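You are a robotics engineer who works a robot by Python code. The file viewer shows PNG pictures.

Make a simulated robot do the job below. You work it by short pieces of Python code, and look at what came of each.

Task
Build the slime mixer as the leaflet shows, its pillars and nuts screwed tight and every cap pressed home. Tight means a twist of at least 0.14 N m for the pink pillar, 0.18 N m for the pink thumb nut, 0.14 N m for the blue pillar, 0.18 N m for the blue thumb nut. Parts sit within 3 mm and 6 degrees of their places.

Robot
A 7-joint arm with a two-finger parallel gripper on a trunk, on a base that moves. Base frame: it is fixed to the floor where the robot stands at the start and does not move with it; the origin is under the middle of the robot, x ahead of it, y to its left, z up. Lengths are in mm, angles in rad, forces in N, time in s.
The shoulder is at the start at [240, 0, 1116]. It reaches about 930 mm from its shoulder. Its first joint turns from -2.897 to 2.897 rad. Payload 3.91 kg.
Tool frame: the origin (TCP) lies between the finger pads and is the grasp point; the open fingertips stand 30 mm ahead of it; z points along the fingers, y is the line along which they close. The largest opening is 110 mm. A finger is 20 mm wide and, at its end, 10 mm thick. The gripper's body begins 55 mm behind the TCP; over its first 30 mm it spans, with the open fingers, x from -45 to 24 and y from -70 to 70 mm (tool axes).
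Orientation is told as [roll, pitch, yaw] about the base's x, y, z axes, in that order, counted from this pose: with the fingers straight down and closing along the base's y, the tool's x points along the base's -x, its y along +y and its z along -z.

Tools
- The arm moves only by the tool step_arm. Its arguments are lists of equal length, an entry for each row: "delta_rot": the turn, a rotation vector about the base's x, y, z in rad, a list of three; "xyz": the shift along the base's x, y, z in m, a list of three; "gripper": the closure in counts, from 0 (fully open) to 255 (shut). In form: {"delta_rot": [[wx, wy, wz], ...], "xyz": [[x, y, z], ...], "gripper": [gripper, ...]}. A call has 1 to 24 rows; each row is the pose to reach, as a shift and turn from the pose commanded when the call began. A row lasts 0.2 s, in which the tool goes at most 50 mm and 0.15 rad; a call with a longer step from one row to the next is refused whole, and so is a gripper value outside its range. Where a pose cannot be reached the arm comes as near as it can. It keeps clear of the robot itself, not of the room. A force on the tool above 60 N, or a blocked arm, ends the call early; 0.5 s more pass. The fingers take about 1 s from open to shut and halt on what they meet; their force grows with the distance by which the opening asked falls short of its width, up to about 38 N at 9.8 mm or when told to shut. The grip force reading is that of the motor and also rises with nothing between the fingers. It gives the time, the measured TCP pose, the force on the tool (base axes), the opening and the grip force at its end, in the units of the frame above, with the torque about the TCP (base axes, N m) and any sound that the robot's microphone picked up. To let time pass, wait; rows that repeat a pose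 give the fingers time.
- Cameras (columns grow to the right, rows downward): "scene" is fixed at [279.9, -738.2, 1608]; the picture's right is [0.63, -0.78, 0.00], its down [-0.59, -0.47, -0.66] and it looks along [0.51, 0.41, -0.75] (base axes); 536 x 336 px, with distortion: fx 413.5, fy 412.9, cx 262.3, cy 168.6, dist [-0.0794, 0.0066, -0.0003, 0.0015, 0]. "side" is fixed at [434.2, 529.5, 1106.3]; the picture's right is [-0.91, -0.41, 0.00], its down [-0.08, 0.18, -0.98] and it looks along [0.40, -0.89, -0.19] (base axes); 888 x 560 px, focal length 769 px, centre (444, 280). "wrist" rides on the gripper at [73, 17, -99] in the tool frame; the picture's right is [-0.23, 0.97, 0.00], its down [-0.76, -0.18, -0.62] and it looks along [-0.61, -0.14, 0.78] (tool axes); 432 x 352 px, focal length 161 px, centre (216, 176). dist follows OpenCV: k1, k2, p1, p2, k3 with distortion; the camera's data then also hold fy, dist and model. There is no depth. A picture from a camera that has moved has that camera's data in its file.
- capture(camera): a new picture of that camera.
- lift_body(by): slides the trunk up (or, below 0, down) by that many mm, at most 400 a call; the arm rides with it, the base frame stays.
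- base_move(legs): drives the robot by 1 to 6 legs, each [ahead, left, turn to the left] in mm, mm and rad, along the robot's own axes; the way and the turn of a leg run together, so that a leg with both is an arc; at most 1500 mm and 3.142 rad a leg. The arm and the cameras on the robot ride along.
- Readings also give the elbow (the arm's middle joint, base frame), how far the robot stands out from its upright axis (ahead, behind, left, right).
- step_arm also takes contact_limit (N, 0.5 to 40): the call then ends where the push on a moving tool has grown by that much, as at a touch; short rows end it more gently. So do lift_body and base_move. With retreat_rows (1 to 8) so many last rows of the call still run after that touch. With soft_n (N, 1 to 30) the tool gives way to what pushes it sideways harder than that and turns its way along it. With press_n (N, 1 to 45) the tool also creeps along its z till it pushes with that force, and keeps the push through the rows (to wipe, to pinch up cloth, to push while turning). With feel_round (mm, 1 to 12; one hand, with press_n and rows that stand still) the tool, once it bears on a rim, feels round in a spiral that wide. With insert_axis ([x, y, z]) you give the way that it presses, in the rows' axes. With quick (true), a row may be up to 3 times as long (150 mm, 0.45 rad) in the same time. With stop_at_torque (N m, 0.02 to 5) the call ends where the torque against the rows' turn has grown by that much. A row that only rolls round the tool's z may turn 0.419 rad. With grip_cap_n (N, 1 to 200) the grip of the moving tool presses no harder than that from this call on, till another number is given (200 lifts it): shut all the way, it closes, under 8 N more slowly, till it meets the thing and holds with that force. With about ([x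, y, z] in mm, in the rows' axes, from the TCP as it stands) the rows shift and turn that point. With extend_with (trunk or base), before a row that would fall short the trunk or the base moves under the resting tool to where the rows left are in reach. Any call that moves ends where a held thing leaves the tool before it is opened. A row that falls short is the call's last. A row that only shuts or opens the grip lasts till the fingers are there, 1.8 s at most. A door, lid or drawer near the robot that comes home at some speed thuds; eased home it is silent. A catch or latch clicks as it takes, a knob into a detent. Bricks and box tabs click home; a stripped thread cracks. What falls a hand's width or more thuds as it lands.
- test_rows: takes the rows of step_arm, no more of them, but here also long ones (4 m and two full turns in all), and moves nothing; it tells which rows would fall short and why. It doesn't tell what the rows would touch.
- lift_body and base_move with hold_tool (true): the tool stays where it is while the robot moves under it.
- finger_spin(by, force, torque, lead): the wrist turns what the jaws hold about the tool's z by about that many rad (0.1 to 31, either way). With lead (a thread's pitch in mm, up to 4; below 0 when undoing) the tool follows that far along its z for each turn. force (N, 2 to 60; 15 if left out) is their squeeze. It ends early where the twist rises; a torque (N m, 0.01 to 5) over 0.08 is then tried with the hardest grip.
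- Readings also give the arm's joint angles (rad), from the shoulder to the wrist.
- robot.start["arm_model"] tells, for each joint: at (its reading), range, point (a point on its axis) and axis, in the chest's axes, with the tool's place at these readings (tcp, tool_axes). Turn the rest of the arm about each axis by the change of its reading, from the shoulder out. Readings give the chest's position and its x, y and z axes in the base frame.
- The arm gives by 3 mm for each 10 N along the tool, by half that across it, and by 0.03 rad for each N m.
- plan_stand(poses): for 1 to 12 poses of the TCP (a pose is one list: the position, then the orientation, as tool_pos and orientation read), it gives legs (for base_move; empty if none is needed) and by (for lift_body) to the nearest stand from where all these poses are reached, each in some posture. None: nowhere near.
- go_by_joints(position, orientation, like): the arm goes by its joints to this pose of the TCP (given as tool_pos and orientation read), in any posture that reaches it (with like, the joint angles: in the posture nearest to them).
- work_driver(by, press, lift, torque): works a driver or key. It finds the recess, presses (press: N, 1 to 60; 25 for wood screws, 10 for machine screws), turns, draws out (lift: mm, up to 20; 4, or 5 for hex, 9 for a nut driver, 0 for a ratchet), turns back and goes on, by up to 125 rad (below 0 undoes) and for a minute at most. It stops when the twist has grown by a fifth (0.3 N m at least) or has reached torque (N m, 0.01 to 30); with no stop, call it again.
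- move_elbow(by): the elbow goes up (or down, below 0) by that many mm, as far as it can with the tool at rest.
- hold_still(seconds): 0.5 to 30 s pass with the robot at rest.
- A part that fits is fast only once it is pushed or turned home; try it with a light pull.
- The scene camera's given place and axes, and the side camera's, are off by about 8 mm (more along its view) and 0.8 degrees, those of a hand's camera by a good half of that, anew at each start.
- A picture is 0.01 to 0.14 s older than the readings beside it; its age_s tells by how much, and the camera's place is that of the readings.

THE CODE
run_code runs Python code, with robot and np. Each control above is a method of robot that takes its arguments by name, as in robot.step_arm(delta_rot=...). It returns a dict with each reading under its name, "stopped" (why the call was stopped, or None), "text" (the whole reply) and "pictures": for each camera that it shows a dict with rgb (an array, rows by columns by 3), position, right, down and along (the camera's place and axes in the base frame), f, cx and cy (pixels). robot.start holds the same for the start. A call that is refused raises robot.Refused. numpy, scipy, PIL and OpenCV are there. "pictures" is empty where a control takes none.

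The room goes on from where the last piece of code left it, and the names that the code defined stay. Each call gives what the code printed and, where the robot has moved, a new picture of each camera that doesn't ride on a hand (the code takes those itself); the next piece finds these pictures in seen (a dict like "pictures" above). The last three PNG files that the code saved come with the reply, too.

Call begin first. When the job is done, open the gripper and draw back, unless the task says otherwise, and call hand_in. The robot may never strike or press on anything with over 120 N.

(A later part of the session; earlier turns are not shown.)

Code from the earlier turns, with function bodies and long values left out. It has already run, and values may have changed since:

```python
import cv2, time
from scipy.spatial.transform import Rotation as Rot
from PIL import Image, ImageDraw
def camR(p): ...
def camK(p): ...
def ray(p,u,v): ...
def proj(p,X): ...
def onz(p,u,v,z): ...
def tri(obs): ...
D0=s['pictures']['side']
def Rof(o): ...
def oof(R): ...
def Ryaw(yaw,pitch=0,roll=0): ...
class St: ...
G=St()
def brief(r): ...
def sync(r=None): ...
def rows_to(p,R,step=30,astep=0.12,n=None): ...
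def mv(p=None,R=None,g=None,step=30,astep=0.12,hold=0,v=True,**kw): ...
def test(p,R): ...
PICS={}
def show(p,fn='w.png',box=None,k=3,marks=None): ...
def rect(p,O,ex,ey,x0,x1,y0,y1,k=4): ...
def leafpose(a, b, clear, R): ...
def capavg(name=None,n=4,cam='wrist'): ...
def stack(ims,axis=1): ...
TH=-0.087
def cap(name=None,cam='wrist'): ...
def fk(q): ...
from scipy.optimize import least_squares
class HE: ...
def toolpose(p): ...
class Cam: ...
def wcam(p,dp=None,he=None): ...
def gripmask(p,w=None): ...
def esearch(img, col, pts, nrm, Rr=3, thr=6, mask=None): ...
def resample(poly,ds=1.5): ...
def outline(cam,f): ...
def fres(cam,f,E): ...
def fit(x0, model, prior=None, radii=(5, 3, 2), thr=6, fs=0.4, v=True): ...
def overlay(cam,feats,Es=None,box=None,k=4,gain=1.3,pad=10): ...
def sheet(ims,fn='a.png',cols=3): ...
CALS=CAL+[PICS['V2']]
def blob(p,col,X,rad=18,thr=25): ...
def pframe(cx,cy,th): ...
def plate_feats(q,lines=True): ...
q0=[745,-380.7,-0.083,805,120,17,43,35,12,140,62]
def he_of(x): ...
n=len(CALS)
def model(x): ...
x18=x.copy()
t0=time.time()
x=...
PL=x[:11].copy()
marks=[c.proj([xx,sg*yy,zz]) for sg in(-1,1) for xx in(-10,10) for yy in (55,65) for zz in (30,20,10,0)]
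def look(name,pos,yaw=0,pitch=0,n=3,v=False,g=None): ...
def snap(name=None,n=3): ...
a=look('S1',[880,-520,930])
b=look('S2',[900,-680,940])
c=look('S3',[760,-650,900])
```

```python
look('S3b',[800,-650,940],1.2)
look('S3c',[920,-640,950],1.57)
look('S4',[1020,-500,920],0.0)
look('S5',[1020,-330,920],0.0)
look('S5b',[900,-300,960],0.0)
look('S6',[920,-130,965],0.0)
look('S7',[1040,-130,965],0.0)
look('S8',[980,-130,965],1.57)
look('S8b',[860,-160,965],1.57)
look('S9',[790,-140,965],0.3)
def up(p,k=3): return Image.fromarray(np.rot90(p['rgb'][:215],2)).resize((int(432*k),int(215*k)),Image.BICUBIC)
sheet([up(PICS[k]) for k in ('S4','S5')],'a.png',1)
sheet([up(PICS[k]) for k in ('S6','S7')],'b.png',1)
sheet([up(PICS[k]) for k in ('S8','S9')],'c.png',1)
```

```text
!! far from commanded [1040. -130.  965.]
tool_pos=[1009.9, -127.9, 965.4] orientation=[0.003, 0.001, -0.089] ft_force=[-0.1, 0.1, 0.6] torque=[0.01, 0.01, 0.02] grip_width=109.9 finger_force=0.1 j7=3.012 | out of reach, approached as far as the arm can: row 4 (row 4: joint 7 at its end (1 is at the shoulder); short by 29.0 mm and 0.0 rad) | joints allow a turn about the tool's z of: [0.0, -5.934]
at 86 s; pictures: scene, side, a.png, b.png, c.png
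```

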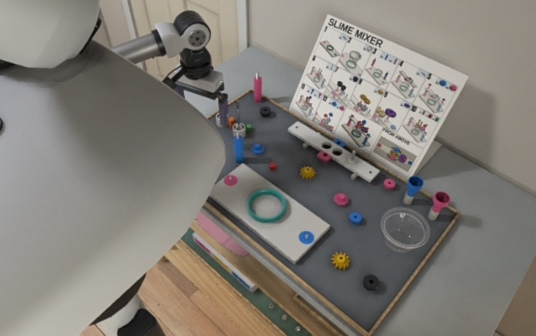

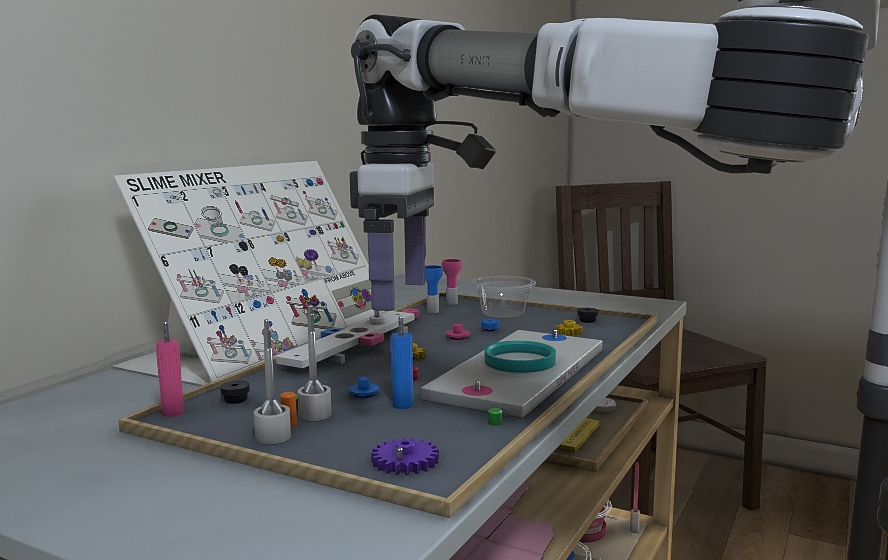

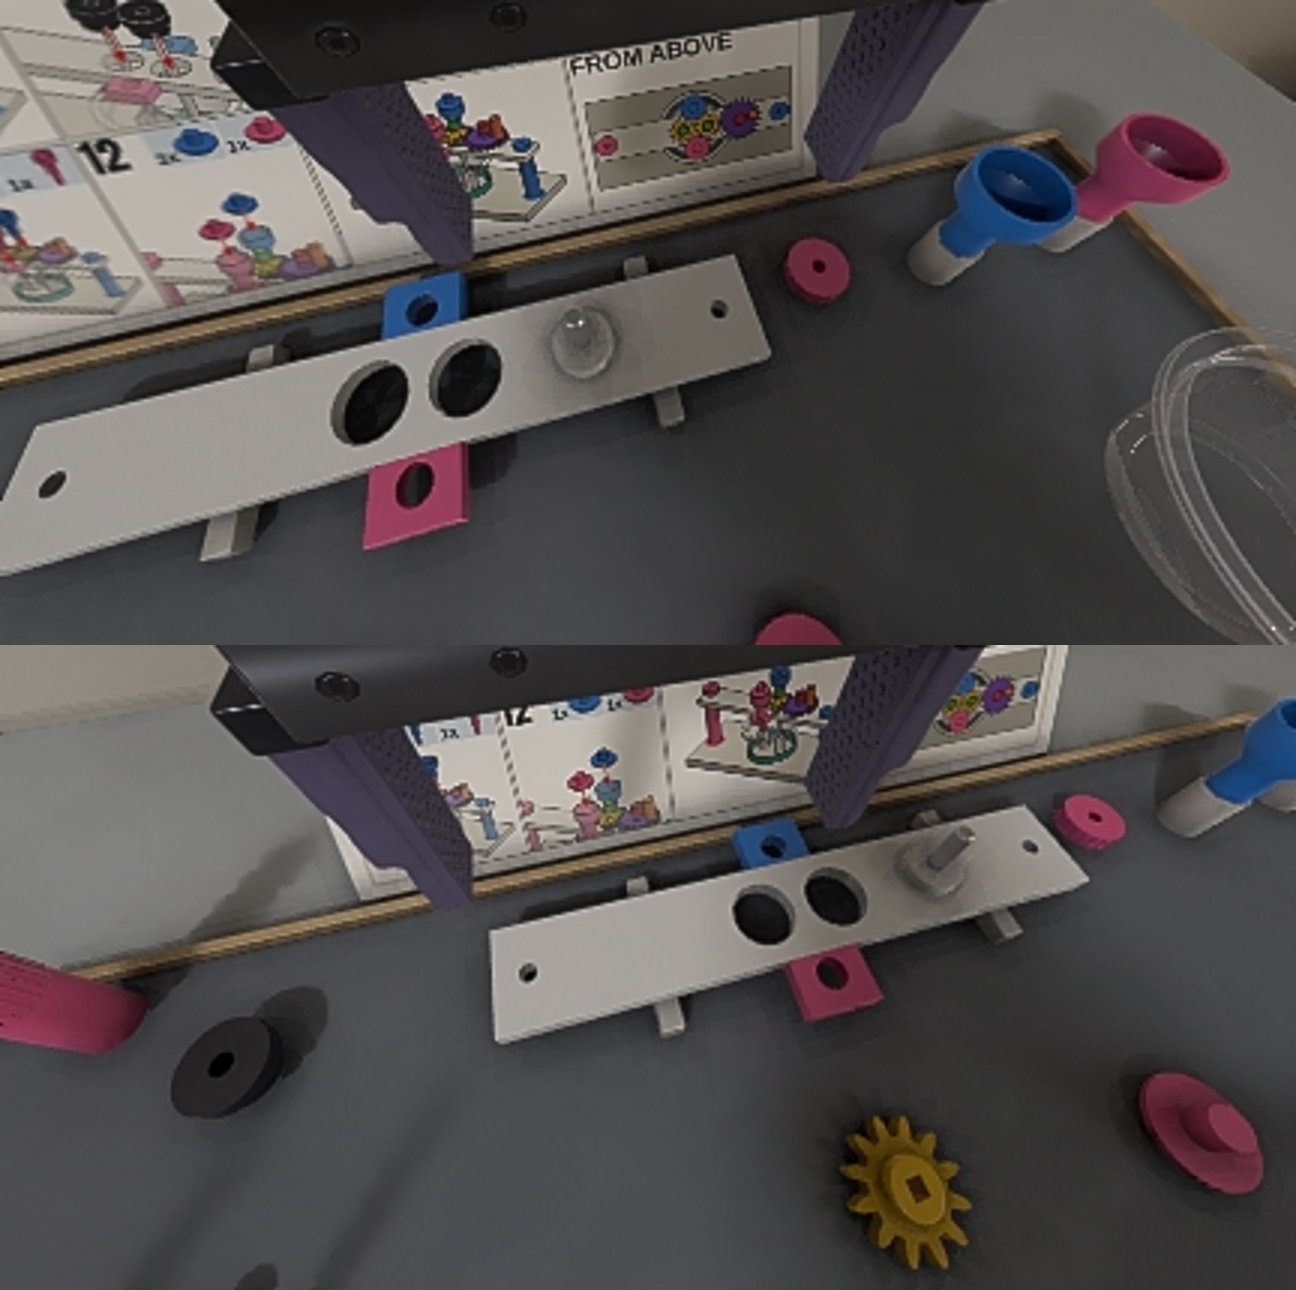

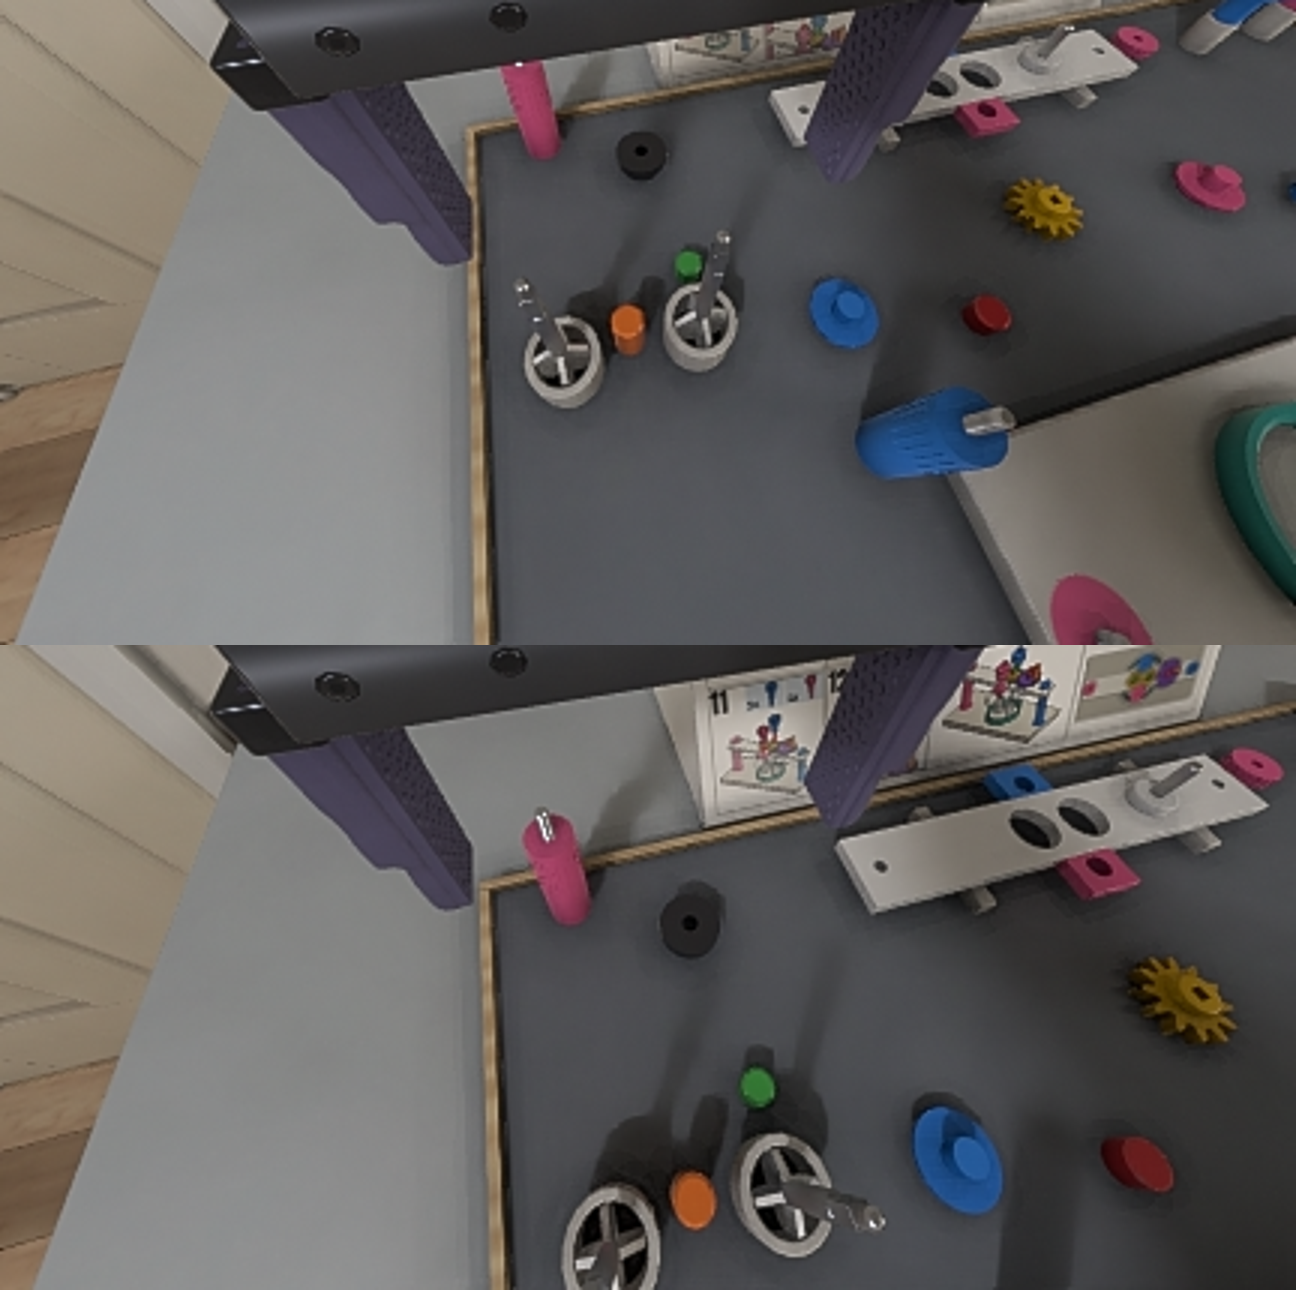

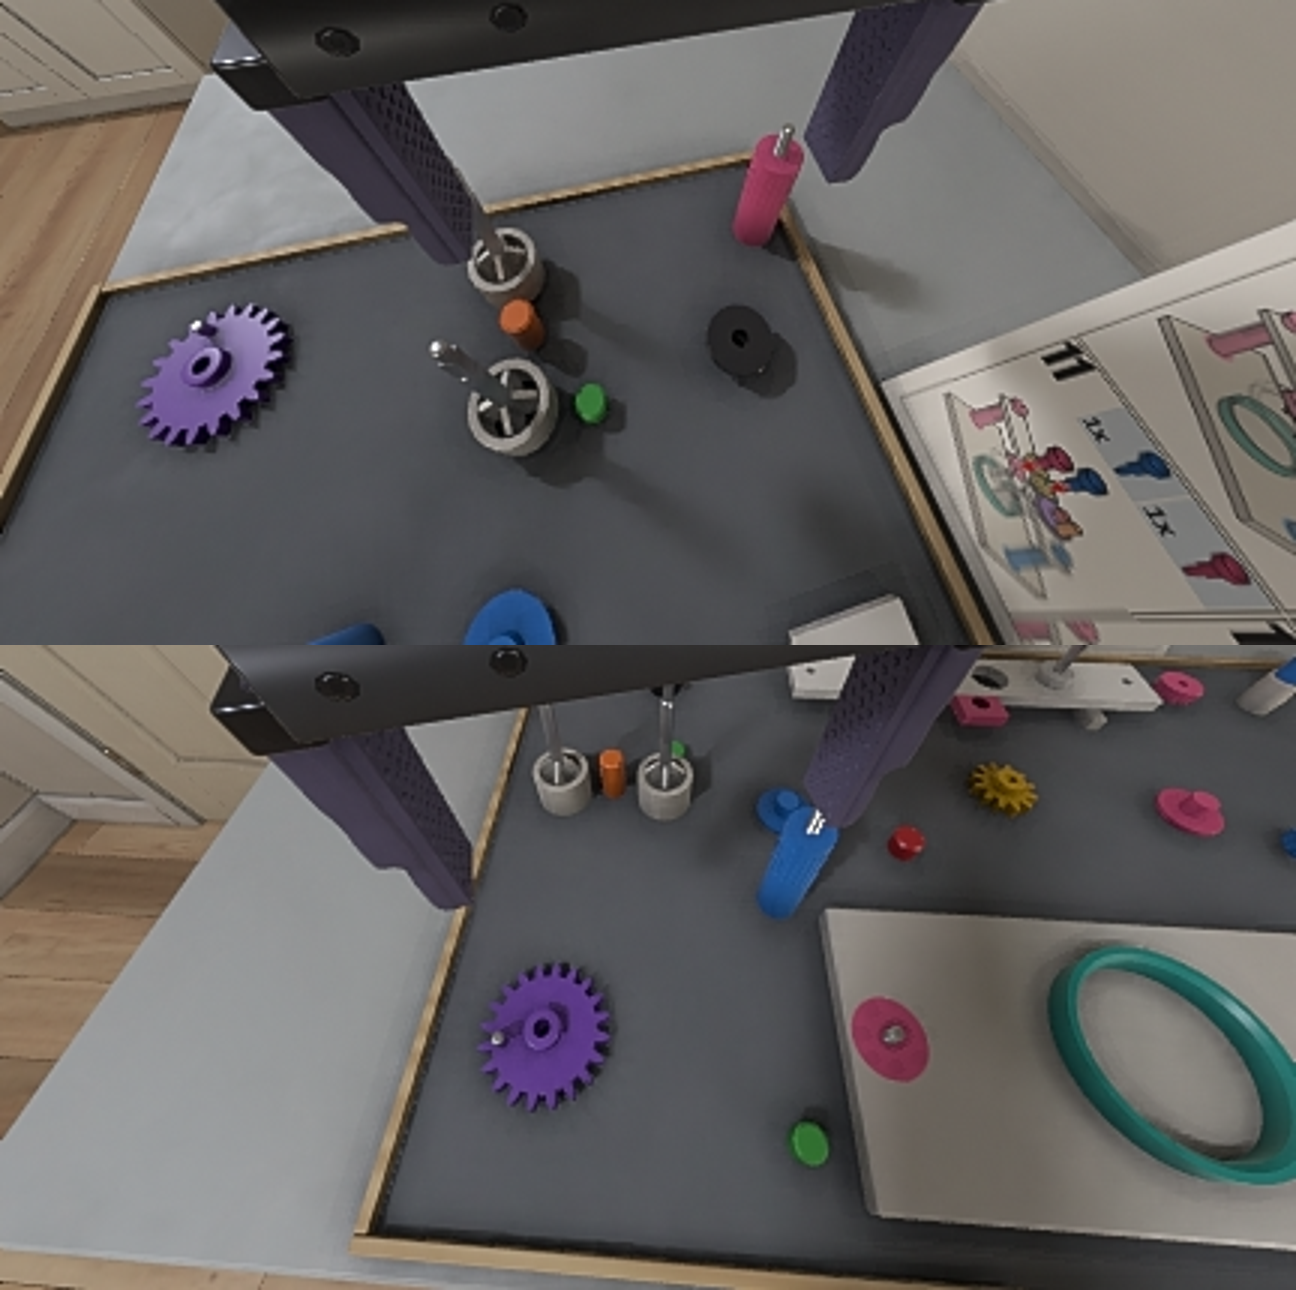

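```python
def px(x,y,k=3): return np.array([431.5-x/k,214.5-y/k])
def tri2(obs):
    A=np.zeros((3,3));b=np.zeros(3);rs=[]
    for c,uv in obs:
        d=c.dirs(np.array(uv,float));d/=np.linalg.norm(d);M=np.eye(3)-np.outer(d,d);A+=M;b+=M@c.o;rs.append((c.o,M))
    X=np.linalg.solve(A,b); return X,np.array([np.linalg.norm(M@(X-o)) for o,M in rs])
picks={'ppil':[('S7',544,168),('S8',788,128)],'black1':[('S6',641,151),('S7',690,278),('S8',740,338)],'green1':[('S6',689,264),('S7',758,442),('S8',591,404)],
'orange':[('S6',628,322),('S7',693,556),('S8',518,317)],'beat2':[('S6',724,237),('S7',877,573),('S8',437,348)],'hold1':[('S6',563,357),('S7',611,610),('S8',503,259)],'hold2':[('S6',701,319),('S7',783,551),('S8',508,406)],
'blid':[('S6',851,303),('S7',972,514)],'red':[('S6',991,314),('S7',1148,520),('S1',125,515)],'bpil':[('S6',1005,420),('S9',820,165)],'yel1':[('S5',918,543),('S1',360,326)],'plid':[('S1',618,287),('S2',245,468)],
'bnut':[('S1',755,313),('S2',402,501)],'pnut':[('S4',819,267),('S5',1095,172),('S1',676,85)],'yel2':[('S3',532,362),('S1',1003,630)],'black2':[('S3',739,313),('S1',1211,560)],'purple':[('S9',541,383),('S8',203,365)],
'crank':[('S9',497,393),('S8',196,326)],'bfun':[('S4',1018,185),('S2',508,100)],'pfun':[('S4',1172,150),('S2',649,75)],'bowl':[('S2',656,350),('S1',972,185)],
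'brholeP':[('S4',52,484),('S5',528,327),('S7',880,221)],'brholeB':[('S4',718,309),('S5',1031,202),('S2',317,212)],'brpin':[('S4',574,318),('S5',968,186),('S2',135,202)],'brh1':[('S4',370,402),('S5',764,269)],'brh2':[('S4',465,378),('S5',835,251)],'tabP':[('S4',414,485),('S5',832,327)],'tabB':[('S4',422,310),('S5',774,202)]}
P0={}
for k,ob in picks.items():
    X,e=tri2([(wcam(PICS[n]),px(a,b)) for n,a,b in ob]); P0[k]=X; print(k,X,e)
P0['green2']=wcam(PICS['S9']).onz(px(810,500),805); print(P0['green2'])
```

```text
ppil [1059.86  -95.17  894.94] [0.17 0.17]
black1 [1022.92 -155.12  807.87] [0.61 0.64 0.25]
green1 [ 943.28 -159.09  800.32] [0.64 0.91 0.53]
orange [ 917.91 -115.02  821.06] [0.91 0.95 0.06]
beat2 [ 908.81 -150.62  914.93] [0.46 0.43 0.23]
hold1 [913.41 -80.68 817.2 ] [0.96 0.86 0.41]
hold2 [ 908.08 -150.49  816.89] [1.48 2.14 1.16]
blid [ 893.2  -230.09  811.61] [0.85 0.85]
red [ 866.53 -304.71  801.07] [0.28 0.3  0.14]
bpil [ 832.19 -215.38  891.68] [2.23 2.23]
yel1 [ 909.64 -388.08  804.75] [0.15 0.15]
plid [ 889.26 -504.88  805.91] [0.05 0.05]
bnut [ 859.21 -562.88  801.12] [0.28 0.28]
pnut [1006.7  -577.96  801.39] [0.01 0.34 0.34]
yel2 [ 740.48 -594.78  804.59] [0.08 0.08]
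black2 [ 732.04 -675.95  806.09] [0.01 0.01]
purple [762.1  -84.53 805.85] [0.6 0.6]
crank [757.37 -64.98 810.38] [0.5 0.5]
bfun [ 995.48 -637.6   864.7 ] [0.79 0.79]
pfun [ 989.   -708.02  865.3 ] [0.88 0.88]
bowl [ 871.38 -672.44  840.58] [0.44 0.44]
brholeP [1020.15 -273.62  808.51] [0.52 0.69 0.48]
brholeB [1001.43 -523.02  809.11] [0.51 0.19 0.37]
brpin [1005.52 -464.65  847.38] [0.42 0.69 0.78]
brh1 [1012.21 -380.49  807.58] [0.06 0.06]
brh2 [1009.47 -416.37  807.45] [0.18 0.18]
tabP [ 979.98 -396.4   808.19] [0.06 0.06]
tabB [1042.03 -400.97  807.7 ] [0.1 0.1]
[ 716.06 -205.46  805.  ]
at 86 s; pictures: none, as the robot has not moved
```

```python
VIEWS=[k for k in PICS if 'mask' in PICS[k]]
def views_of(X,maxd=300,names=None):
    out=[]
    for k in names or VIEWS:
        p=PICS[k]; c=wcam(p); 
        if (np.array(X)-c.o)@c.R[2]<30: continue
        u,v=c.proj(X)
        if 6<u<426 and 6<v<210 and p['mask'][int(v),int(u)]==0 and np.linalg.norm(X-c.o)<maxd: out.append((np.linalg.norm(X-c.o),k))
    return [k for d,k in sorted(out)]
def fitshape(x0,featf,names,sig=None,radii=(4,2.5,2),thr=6,v=True):
    cams=[(wcam(PICS[k]),PICS[k]['mask']) for k in names]; x0=np.array(x0,float)
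    sig=np.array(sig if sig is not None else [5]*len(x0),float)
    x=fit(x0,lambda x:[(c,m,featf(x)) for c,m in cams],lambda x:(x-x0)/sig,radii=radii,thr=thr,v=v)
    return x
def ovs(k=250,n=6): return [overlay(c,F,E,k=k) for (c,m,F),E in list(zip(fit.m,fit.Es))[:n]]
def cyl(col): return lambda x:[('out',col,[(x[0],x[1],x[2],x[4]),(x[0],x[1],x[3],x[4])])]
PT={}; ims=[]
for k,col,r,zt in (('ppil','pink',13,877),('bpil','blue',13,877),('green1','green',8,802),('green2','green',8,802),('orange','orange',8,821),('red','red',9,802),('bnut','blue',15,801),('pnut','pink',15,801)):
    X=P0[k].copy(); X[2]=(zt+787)/2; names=views_of(X,330)[:8]
    x=fitshape([X[0],X[1],787,zt,r],cyl(col),names); PT[k]=x; print(k,names,x,fit.sd); o=ovs(200,4); ims+=o+[Image.new('RGB',(1,1))]*(4-len(o))
sheet(ims,cols=8)
```

```text
n 154 med|e| 0.18 inl 1.00
ppil ['S7', 'S8', 'S6'] [1061.47  -94.03  789.58  872.77   11.87] [0.27 0.16 0.78 0.63 0.12]
n 659 med|e| 0.27 inl 0.81
bpil ['S8b', 'S5b', 'C1', 'T7', 'S6', 'T0', 'T6', 'S9'] [ 833.22 -216.62  788.35  871.85   11.92] [0.05 0.08 0.17 0.11 0.04]
n 131 med|e| 0.29 inl 0.88
green1 ['S8', 'S7', 'S6', 'S8b', 'S5b', 'V1'] [ 943.43 -158.8   787.67  802.53    6.84] [0.18 0.16 0.95 0.71 0.16]
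n 278 med|e| 0.26 inl 0.83
green2 ['C1', 'C6', 'C8', 'S9', 'T5', 'T6', 'C0', 'S8b'] [ 716.36 -207.69  787.02  801.13    6.93] [0.08 0.13 0.25 0.22 0.09]
n 189 med|e| 0.27 inl 0.91
orange ['S7', 'S6', 'S8', 'S8b', 'V1', 'S5b'] [ 917.56 -114.92  789.77  823.14    7.61] [0.12 0.14 0.99 0.47 0.11]
n 247 med|e| 0.23 inl 0.94
red ['T0', 'T1', 'T7', 'C5', 'S5b', 'C7', 'T5', 'V2'] [ 867.48 -305.12  787.25  801.92    8.53] [0.12 0.17 0.36 0.39 0.09]
n 354 med|e| 0.29 inl 0.86
bnut ['S1', 'S2', 'C8', 'C2', 'S3c', 'S3b', 'V0', 'T7'] [ 859.59 -563.07  792.68  802.     13.91] [0.09 0.09 0.27 0.22 0.09]
n 103 med|e| 0.17 inl 0.95
pnut ['S4', 'S3c', 'S1'] [1007.   -578.13  792.55  801.7    14.07] [0.21 0.19 0.72 0.56 0.21]
at 86 s; pictures: a.png
```

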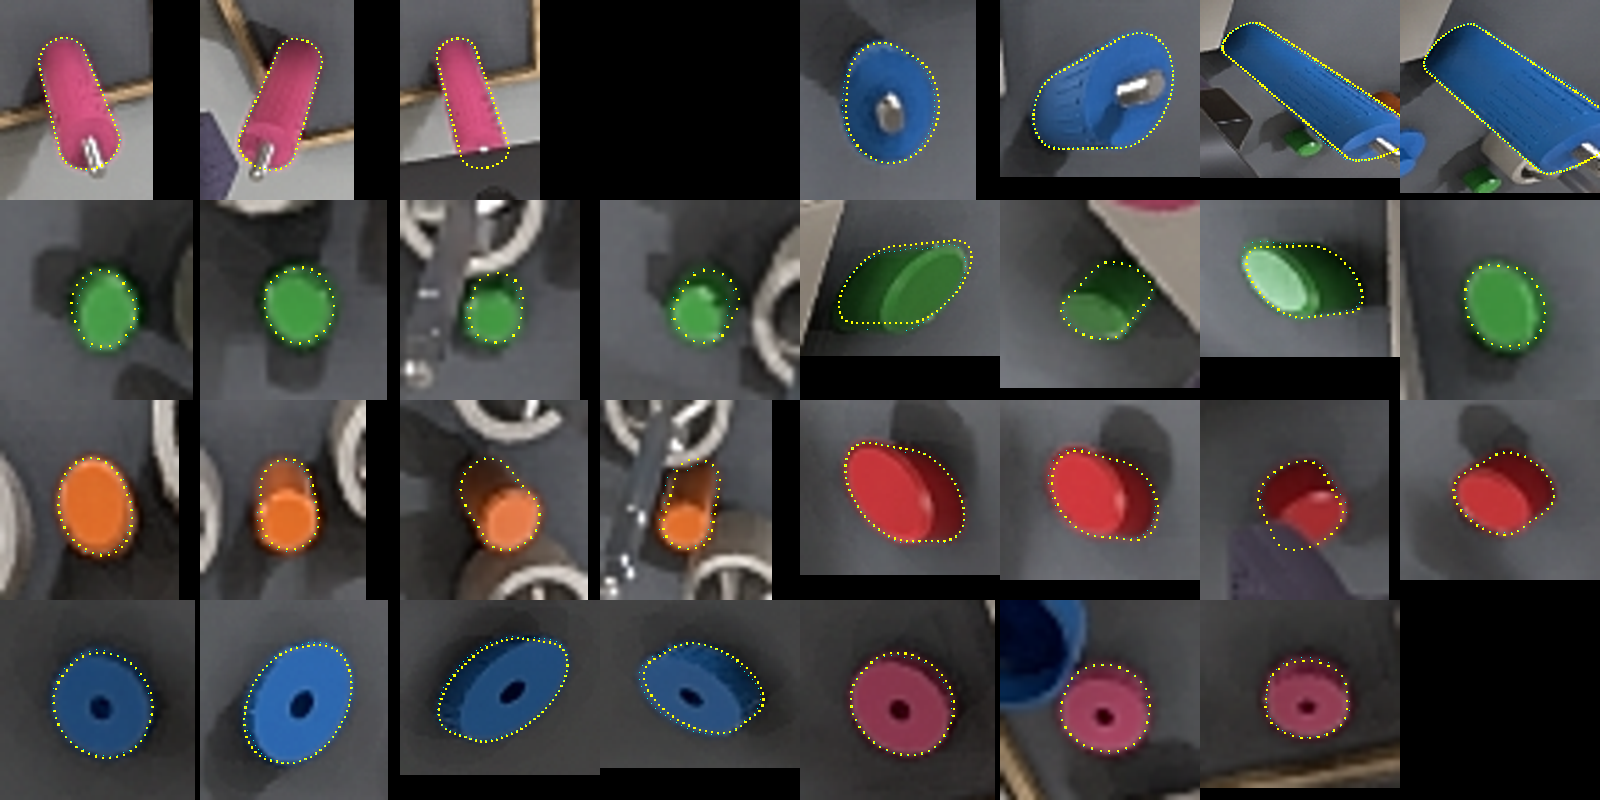

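```python
sd=capavg('side0',6,'side')
class SD: pass
def scam(img,x=None):
    x=SD.x if x is None else x
    return Cam(np.array(D0['position'])+x[:3],Rot.from_rotvec(x[3:6]).as_matrix()@SD.R0,769.3,(443.5,279.5),img)
SD.R0=Rot.from_matrix(camR(D0)).as_matrix()
ZT=787.5
C,a,b=pframe(*PL[:3])
obj=[C+b*125.8+[0,0,802.8],C-b*125.8+[0,0,802.8],[*PT['ppil'][:2],894],[*PT['bpil'][:2],893],P0['purple'],P0['beat2'],P0['bfun'],P0['pfun']]
img=[(477.5,390.5),(554.5,337.5),(165.5,322.5),(401,316),(405,443),(310,305),(432,266.5),(451.5,260)]
sol=least_squares(lambda x:np.r_[(scam(None,x).proj(np.array(obj,float))-np.array(img)+.5).ravel(),x[:3]/10],np.zeros(6)); print(sol.x,sol.fun)
F=plate_feats(PL,False)[:3]+sum([cyl(c)(PT[k]) for k,c in (('ppil','pink'),('bpil','blue'),('green2','green'),('bnut','blue'))],[])
SD.x=fit(sol.x,lambda x:[(scam(sd['rgb'],x),None,F)],lambda x:x[:3]/8,radii=(4,2)); print(SD.x,fit.sd)
sc=scam(sd['rgb'])
overlay(sc,F,fit.Es[0],box=(140,290,620,480),k=3.3).save('a.png')
def crop(img,box,k,gain=1.3): 
    im=Image.fromarray(np.clip(img*float(gain),0,255).astype(np.uint8)).crop(box); return im.resize((int(im.width*k),int(im.height*k)),Image.BICUBIC)
crop(sd['rgb'],(205,295,445,480),6).save('b.png')
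crop(sd['rgb'],(355,245,615,365),6).save('c.png')
```

```text
[ 4.   -3.69 -0.33  0.01  0.01 -0.01] [-0.38  0.35  0.32 -0.6   0.32  0.03 -0.17  0.27  0.02  0.13  0.07 -0.55 -0.47  0.42  0.24 -0.04  0.4  -0.37 -0.03]
n 511 med|e| 0.29 inl 0.77
[ 3.46 -2.67 -8.36 -0.    0.01 -0.02] [0.59 0.37 0.42 0.   0.   0.  ]
at 86 s; pictures: a.png, b.png, c.png
```

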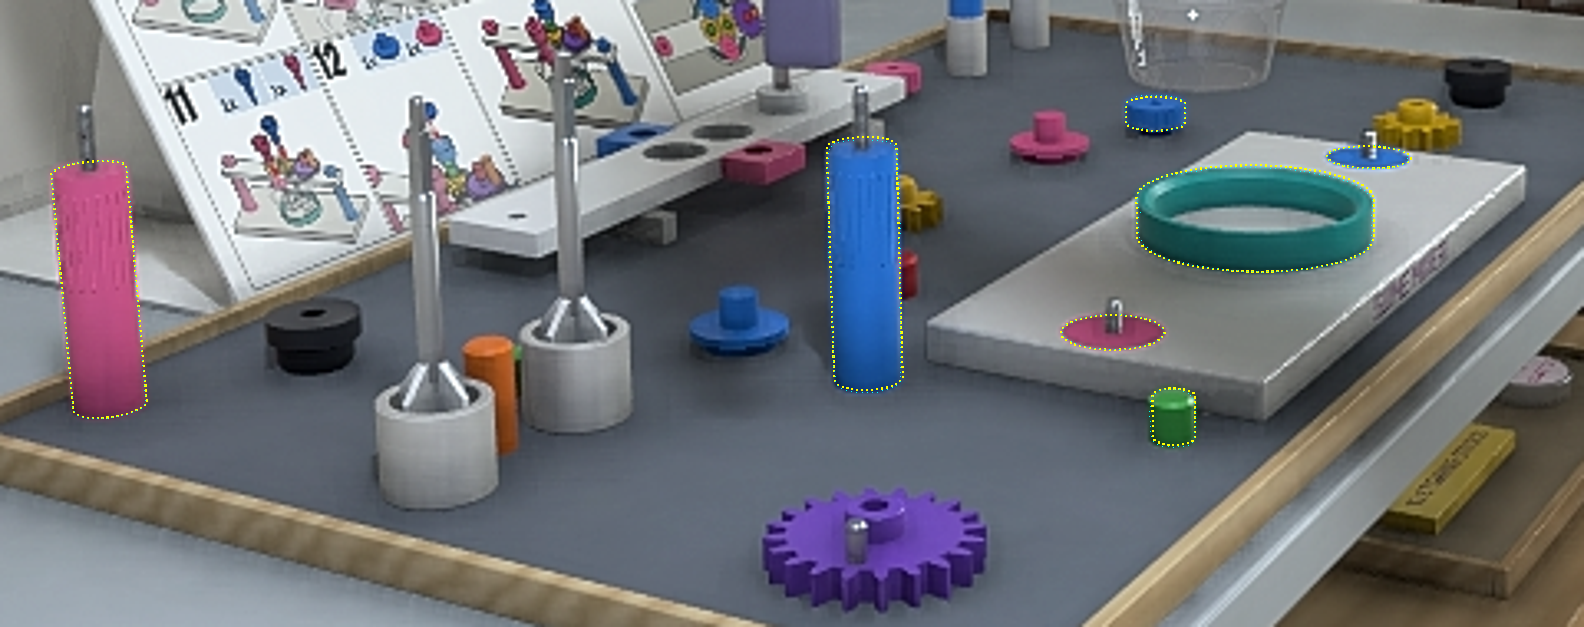

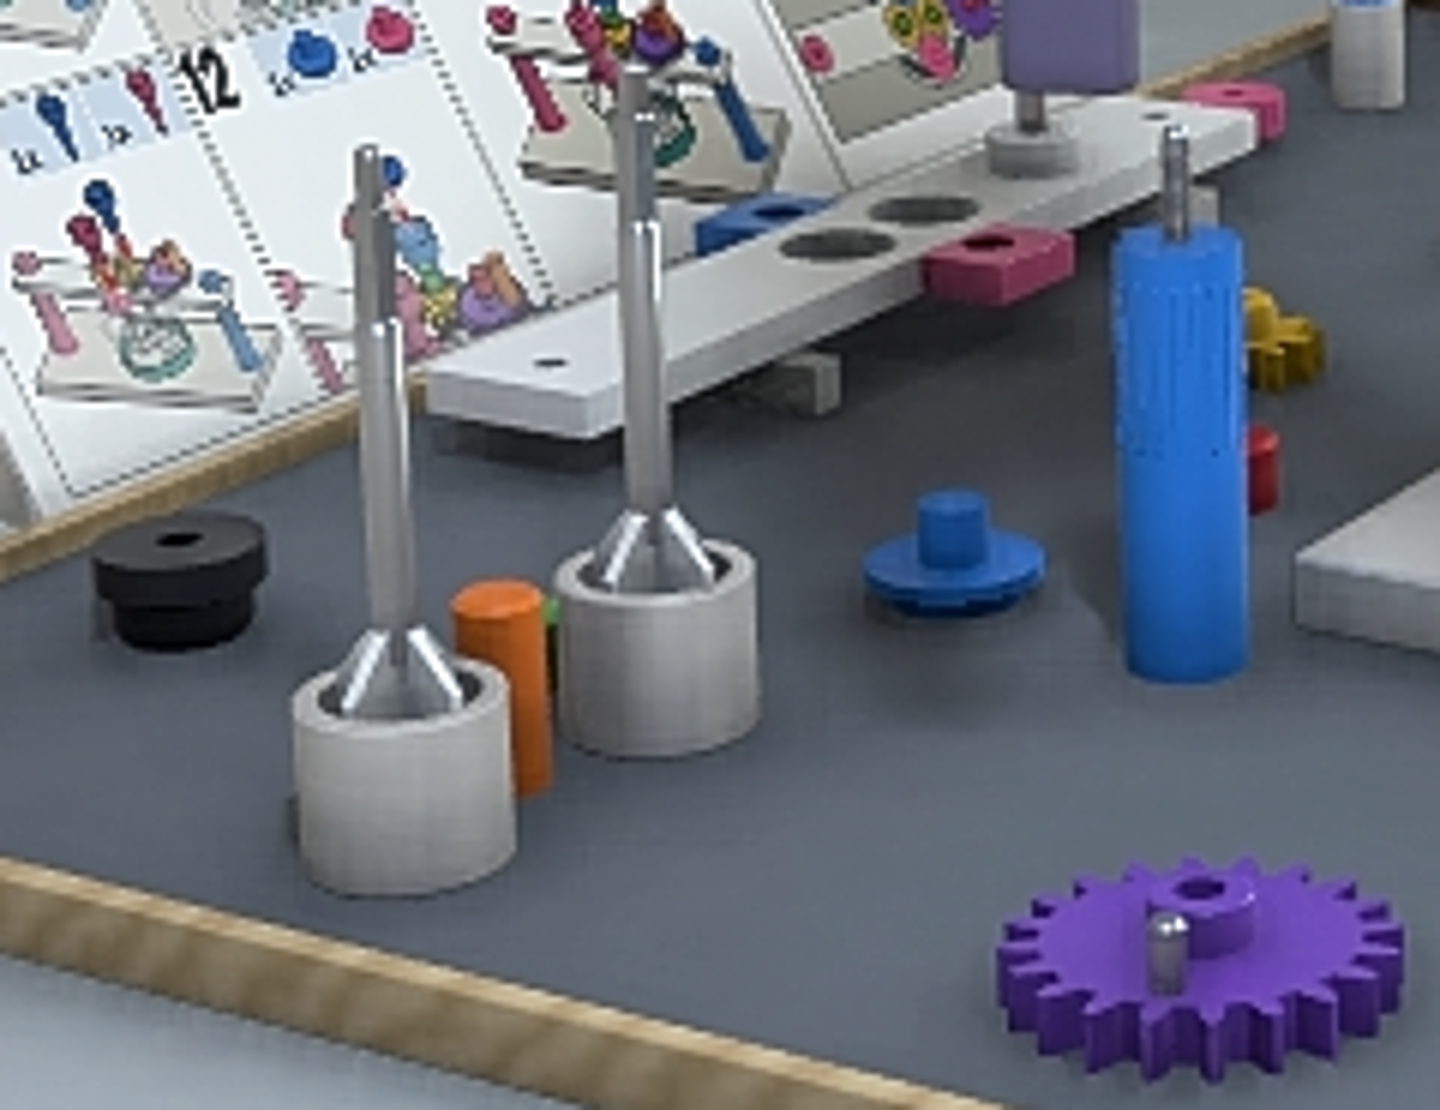

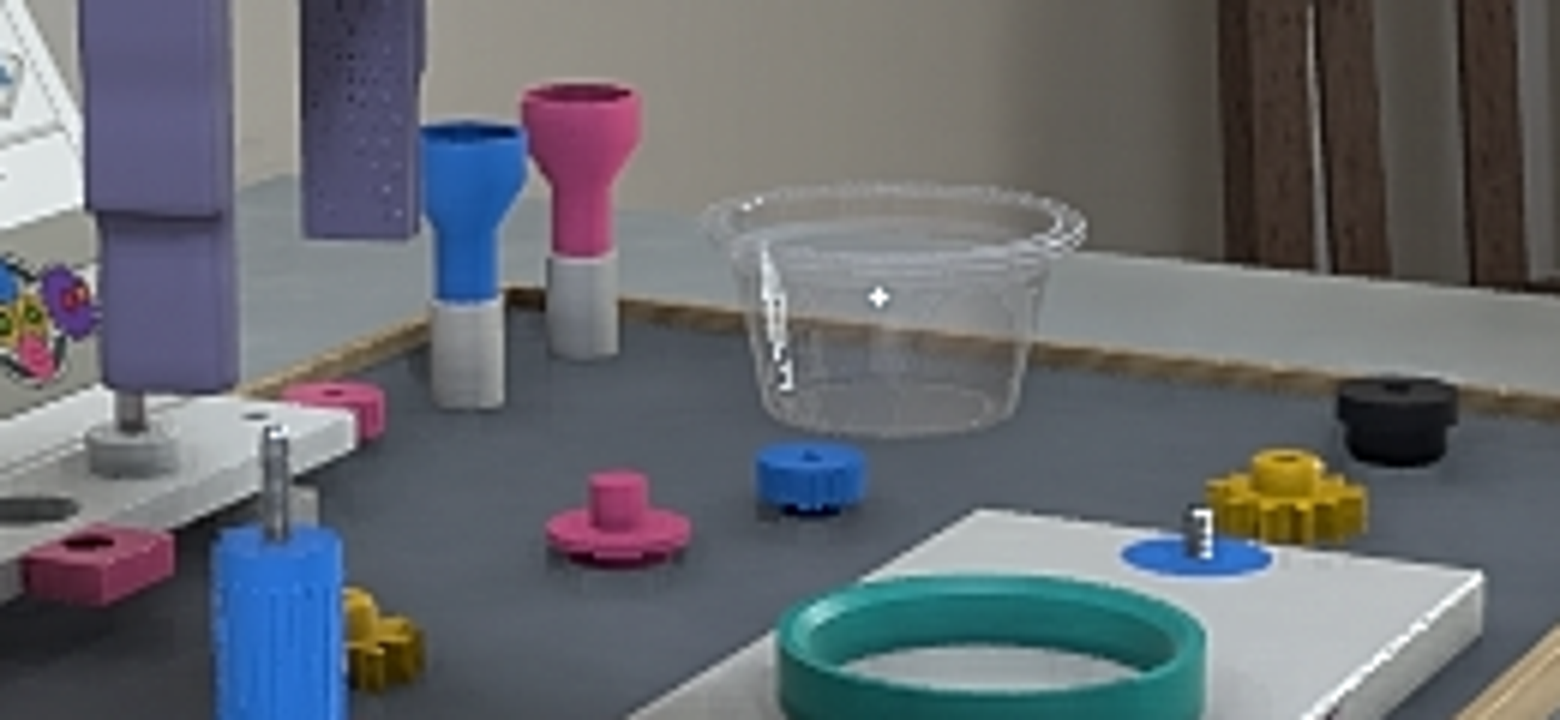

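```python
mv([800,-400,1000],Ryaw(TH+0.3),v=False)
look('B1',[880,-670,920],0.0)
look('B2',[872,-640,920],1.57)
names=['B1','B2','S2','S1','S3b','S3c']
x=fitshape([871,-672,842,55],lambda x:[('out','white',[(x[0],x[1],x[2],x[3])])],names,thr=4); print(x,fit.sd)
PT['bowl']=x
sheet(ovs(500),'a.png')
F=[('out','white',[(x[0],x[1],x[2],x[3])]),('out','white',[(x[0],x[1],ZT,36)]),('out','white',[(x[0],x[1],x[2]-6,45)])]
overlay(sc,F,k=12).save('b.png')
```

```text
n 823 med|e| 0.51 inl 0.60
[ 874.76 -672.89  841.41   52.04] [0.06 0.07 0.15 0.05]
at 94 s; pictures: scene, side, a.png, b.png
```

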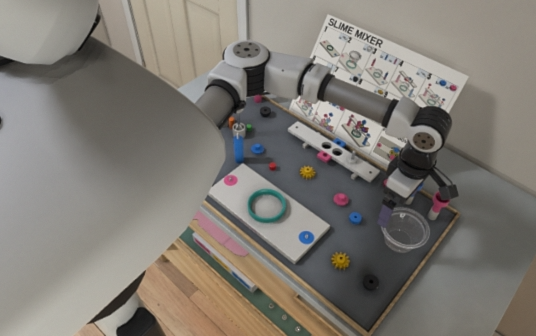

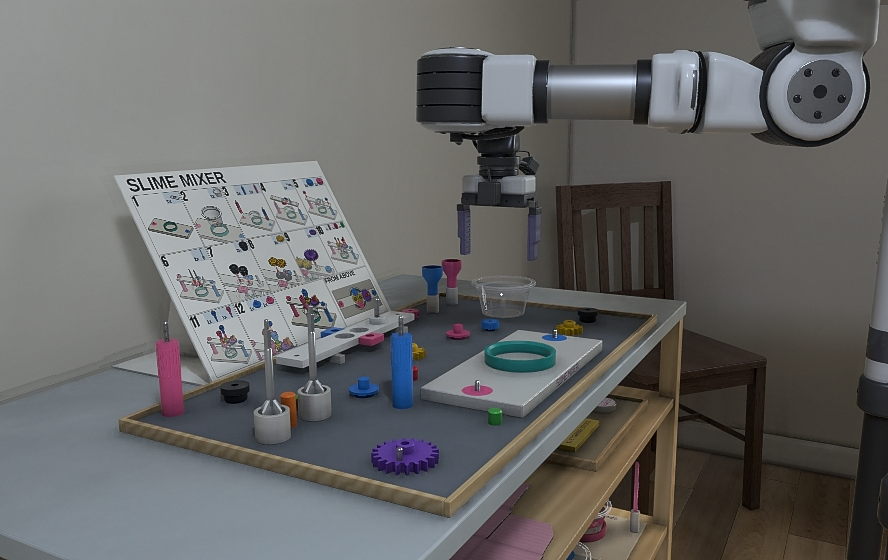

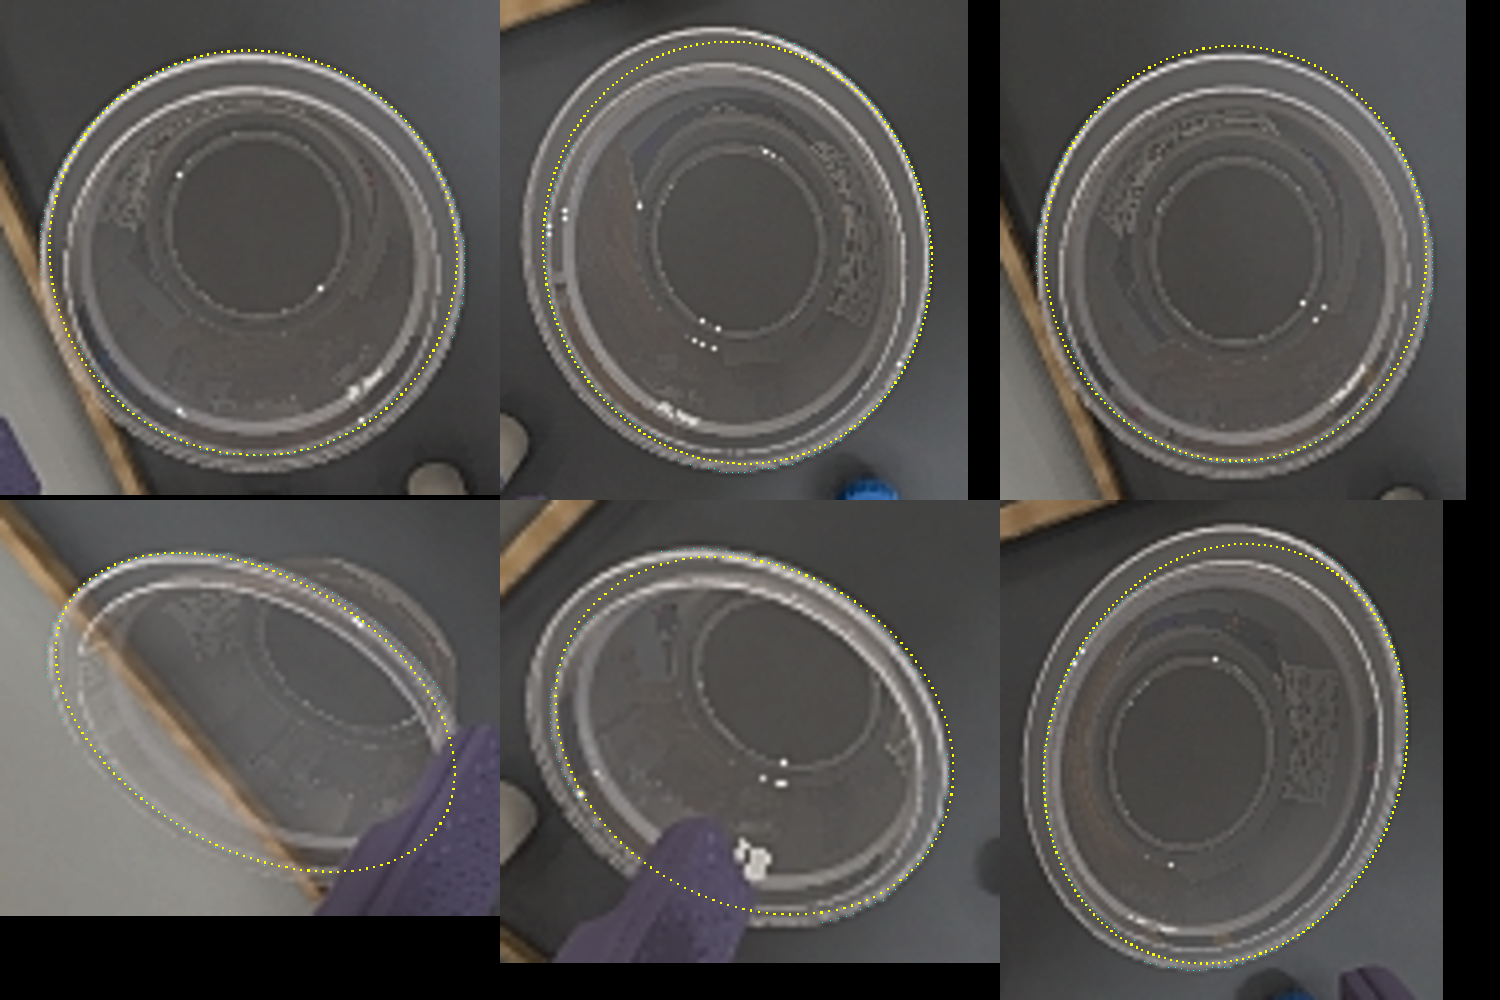

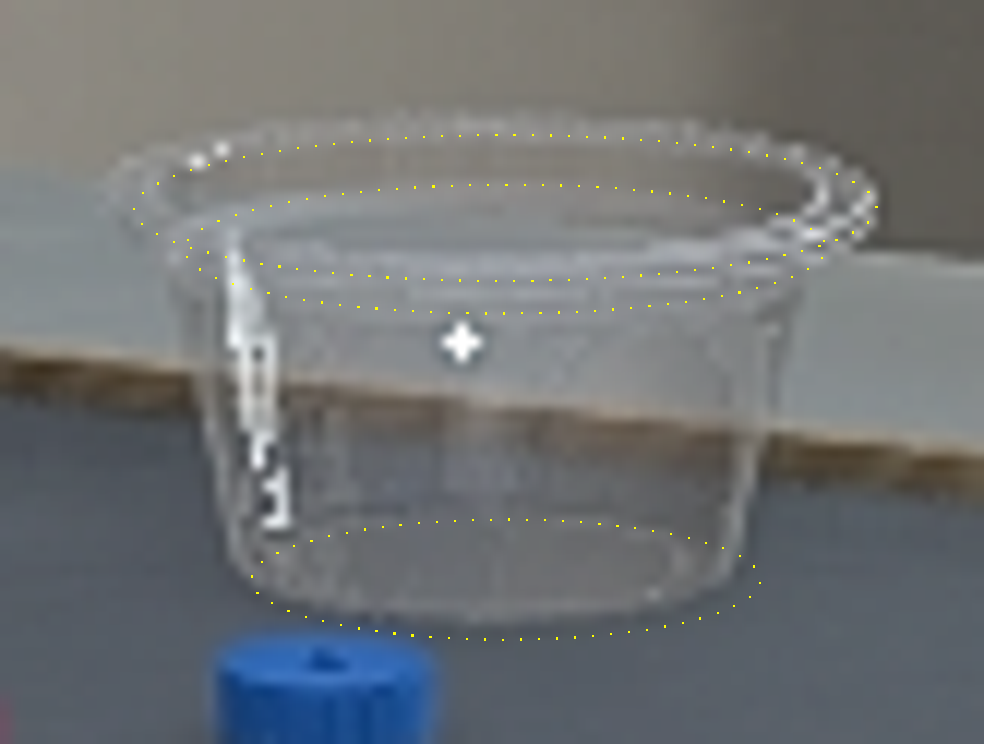

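```python
x=fitshape([877.5,-673,843,55],lambda x:[('out','white',[(x[0],x[1],x[2],x[3])])],names,thr=4,radii=(2,1.5,1.5)); print(x,fit.sd)
PT['bowl']=x
F=[('out','white',[(x[0],x[1],x[2],x[3])]),('out','white',[(x[0],x[1],x[2],47.5)]),('out','white',[(x[0],x[1],ZT+2,29)]),('out','white',[(x[0],x[1],ZT+2,35)]),('out','white',[(x[0],x[1],x[2]-7,45)])]
sheet([overlay(wcam(PICS[k]),F,k=500) for k in names[:5]]+[overlay(sc,F,k=500)],'a.png')
```

```text
n 1022 med|e| 0.24 inl 0.89
[ 877.96 -674.38  842.14   54.63] [0.05 0.04 0.13 0.04]
at 94 s; pictures: a.png
```

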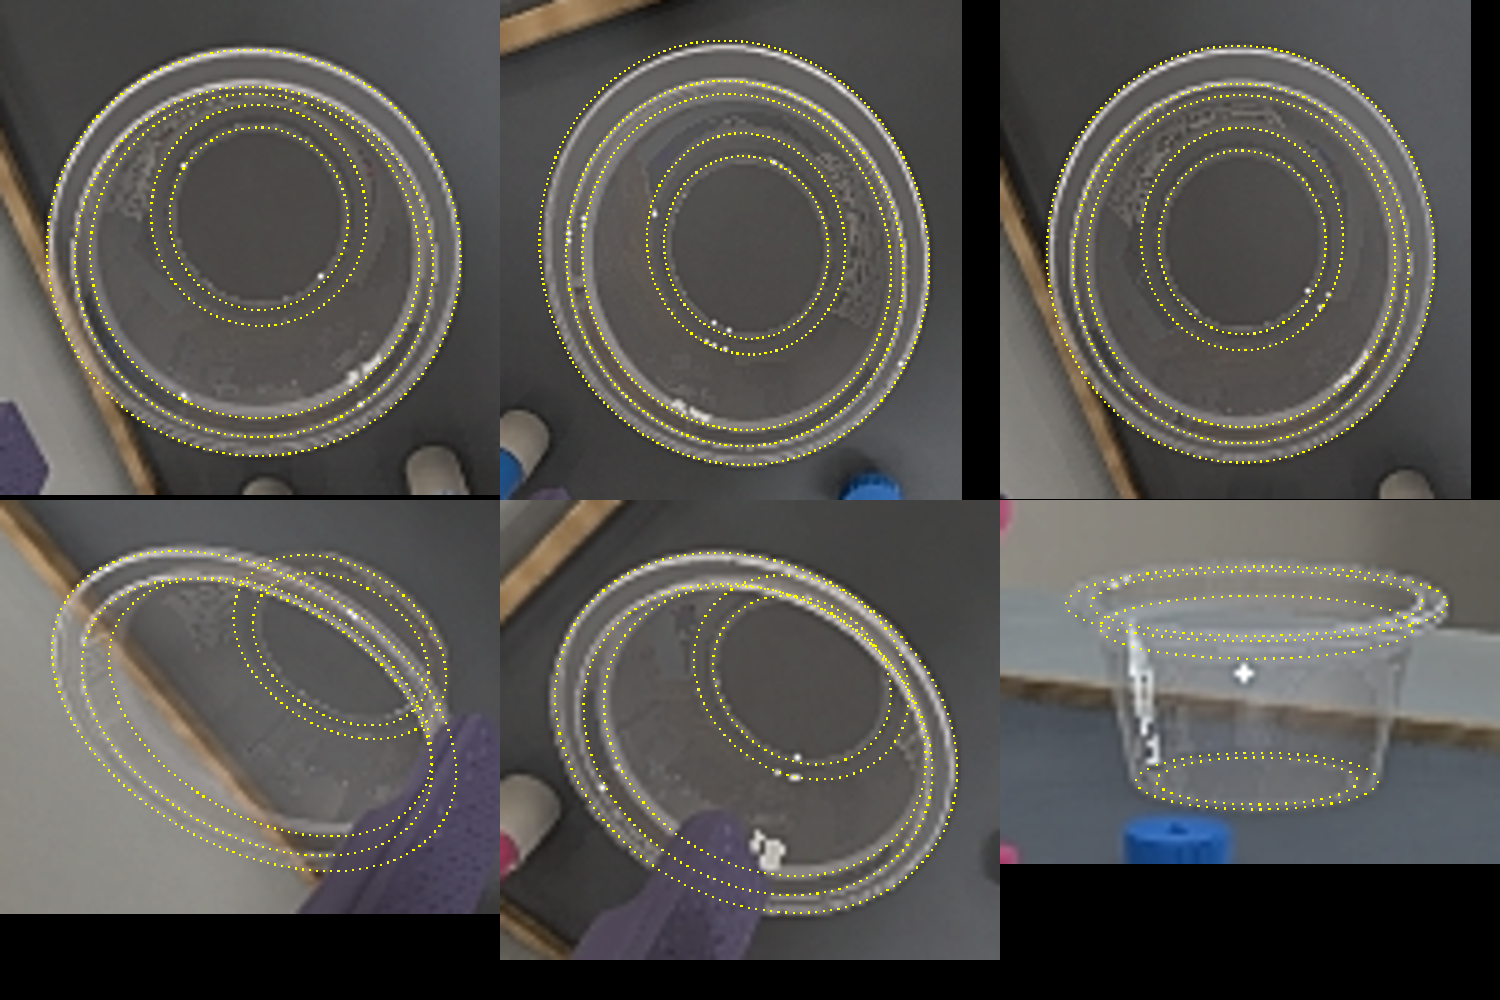

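```python
def gw(w): return int(round(np.clip(255*(1-w/110.),0,255)))
def posenow():
    p=cap(); return toolpose(p)
def fix(p=None,R=None,tol=0.5,atol=0.003,it=3,v=True,**kw):
    p=G.p.copy() if p is None else np.array(p,float); R=G.R.copy() if R is None else R
    for i in range(it):
        P,Rt=posenow(); e=p-P; w=Rot.from_matrix(R@Rt.T).as_rotvec()
        if v: print('   fix',i,e,w*1000)
        if np.abs(e).max()<tol and np.abs(w).max()<atol: break
        G.p,G.R=P,Rt; mv(p,R,hold=1,v=False,**kw)
    G.p,G.R=p,R
Rb=Ryaw(TH+1.57)
bx,by=PT['bowl'][:2]
mv([bx,by,890],Rb,g=gw(48),hold=4)
fix([bx,by,890],Rb,it=5,tol=0.2)
print(G.last['text'])
```

```text
tool_pos=[881.8, -674.6, 890.3] orientation=[0.0, -0.002, 1.49] ft_force=[0.7, -0.3, 0.0] torque=[-0.02, 0.02, -0.02] grip_width=48.0 finger_force=0.1 j7=0.213 | mean force: [0.15, -0.24, 0.08] | joints allow a turn about the tool's z of: [2.793, -3.142]  err [ 3.84 -0.22  0.3 ]
   fix 0 [-4.13  0.63 -0.56] [-1.44  0.46 -5.8 ]
   fix 1 [-0.43 -0.3  -0.53] [-1.02 -0.63  2.86]
   fix 2 [ 0.87 -0.36 -0.74] [-1.23 -0.12  3.43]
   fix 3 [ 0.24  0.82 -0.3 ] [-1.45  0.19  2.58]
   fix 4 [0.38 0.69 0.46] [ 3.66 -6.79 -4.41]
clock: 97.8
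tool_pos: [879.1, -674.1, 889.4]
orientation: [-0.005, 0.004, 1.489]
ft_force: [-1.4, -0.3, 0.6]
torque: [0.06, 0.01, -0.02]
grip_width: 48.0
finger_force: 0.1
joint angles: [-0.264, 1.559, 1.653, 1.71, 1.599, 1.485, 0.201]
elbow: [800.3, -321.5, 1125.5]
joints allow a turn about the tool's z of: [2.793, -3.142]
trunk travel left (down, up): [-644.0, 38.0]
robot x, y, heading: [205.2, -380.0, -0.008]
stands out: [734.0, 340.0, 340.0, 392.0]
chest position: [342.2, -379.6, 1133.6]
chest axes: [[1.0, -0.0029, 0.0], [0.0029, 1.0, 0.0], [0.0, 0.0, 1.0]]
at 98 s; pictures: scene, side
```

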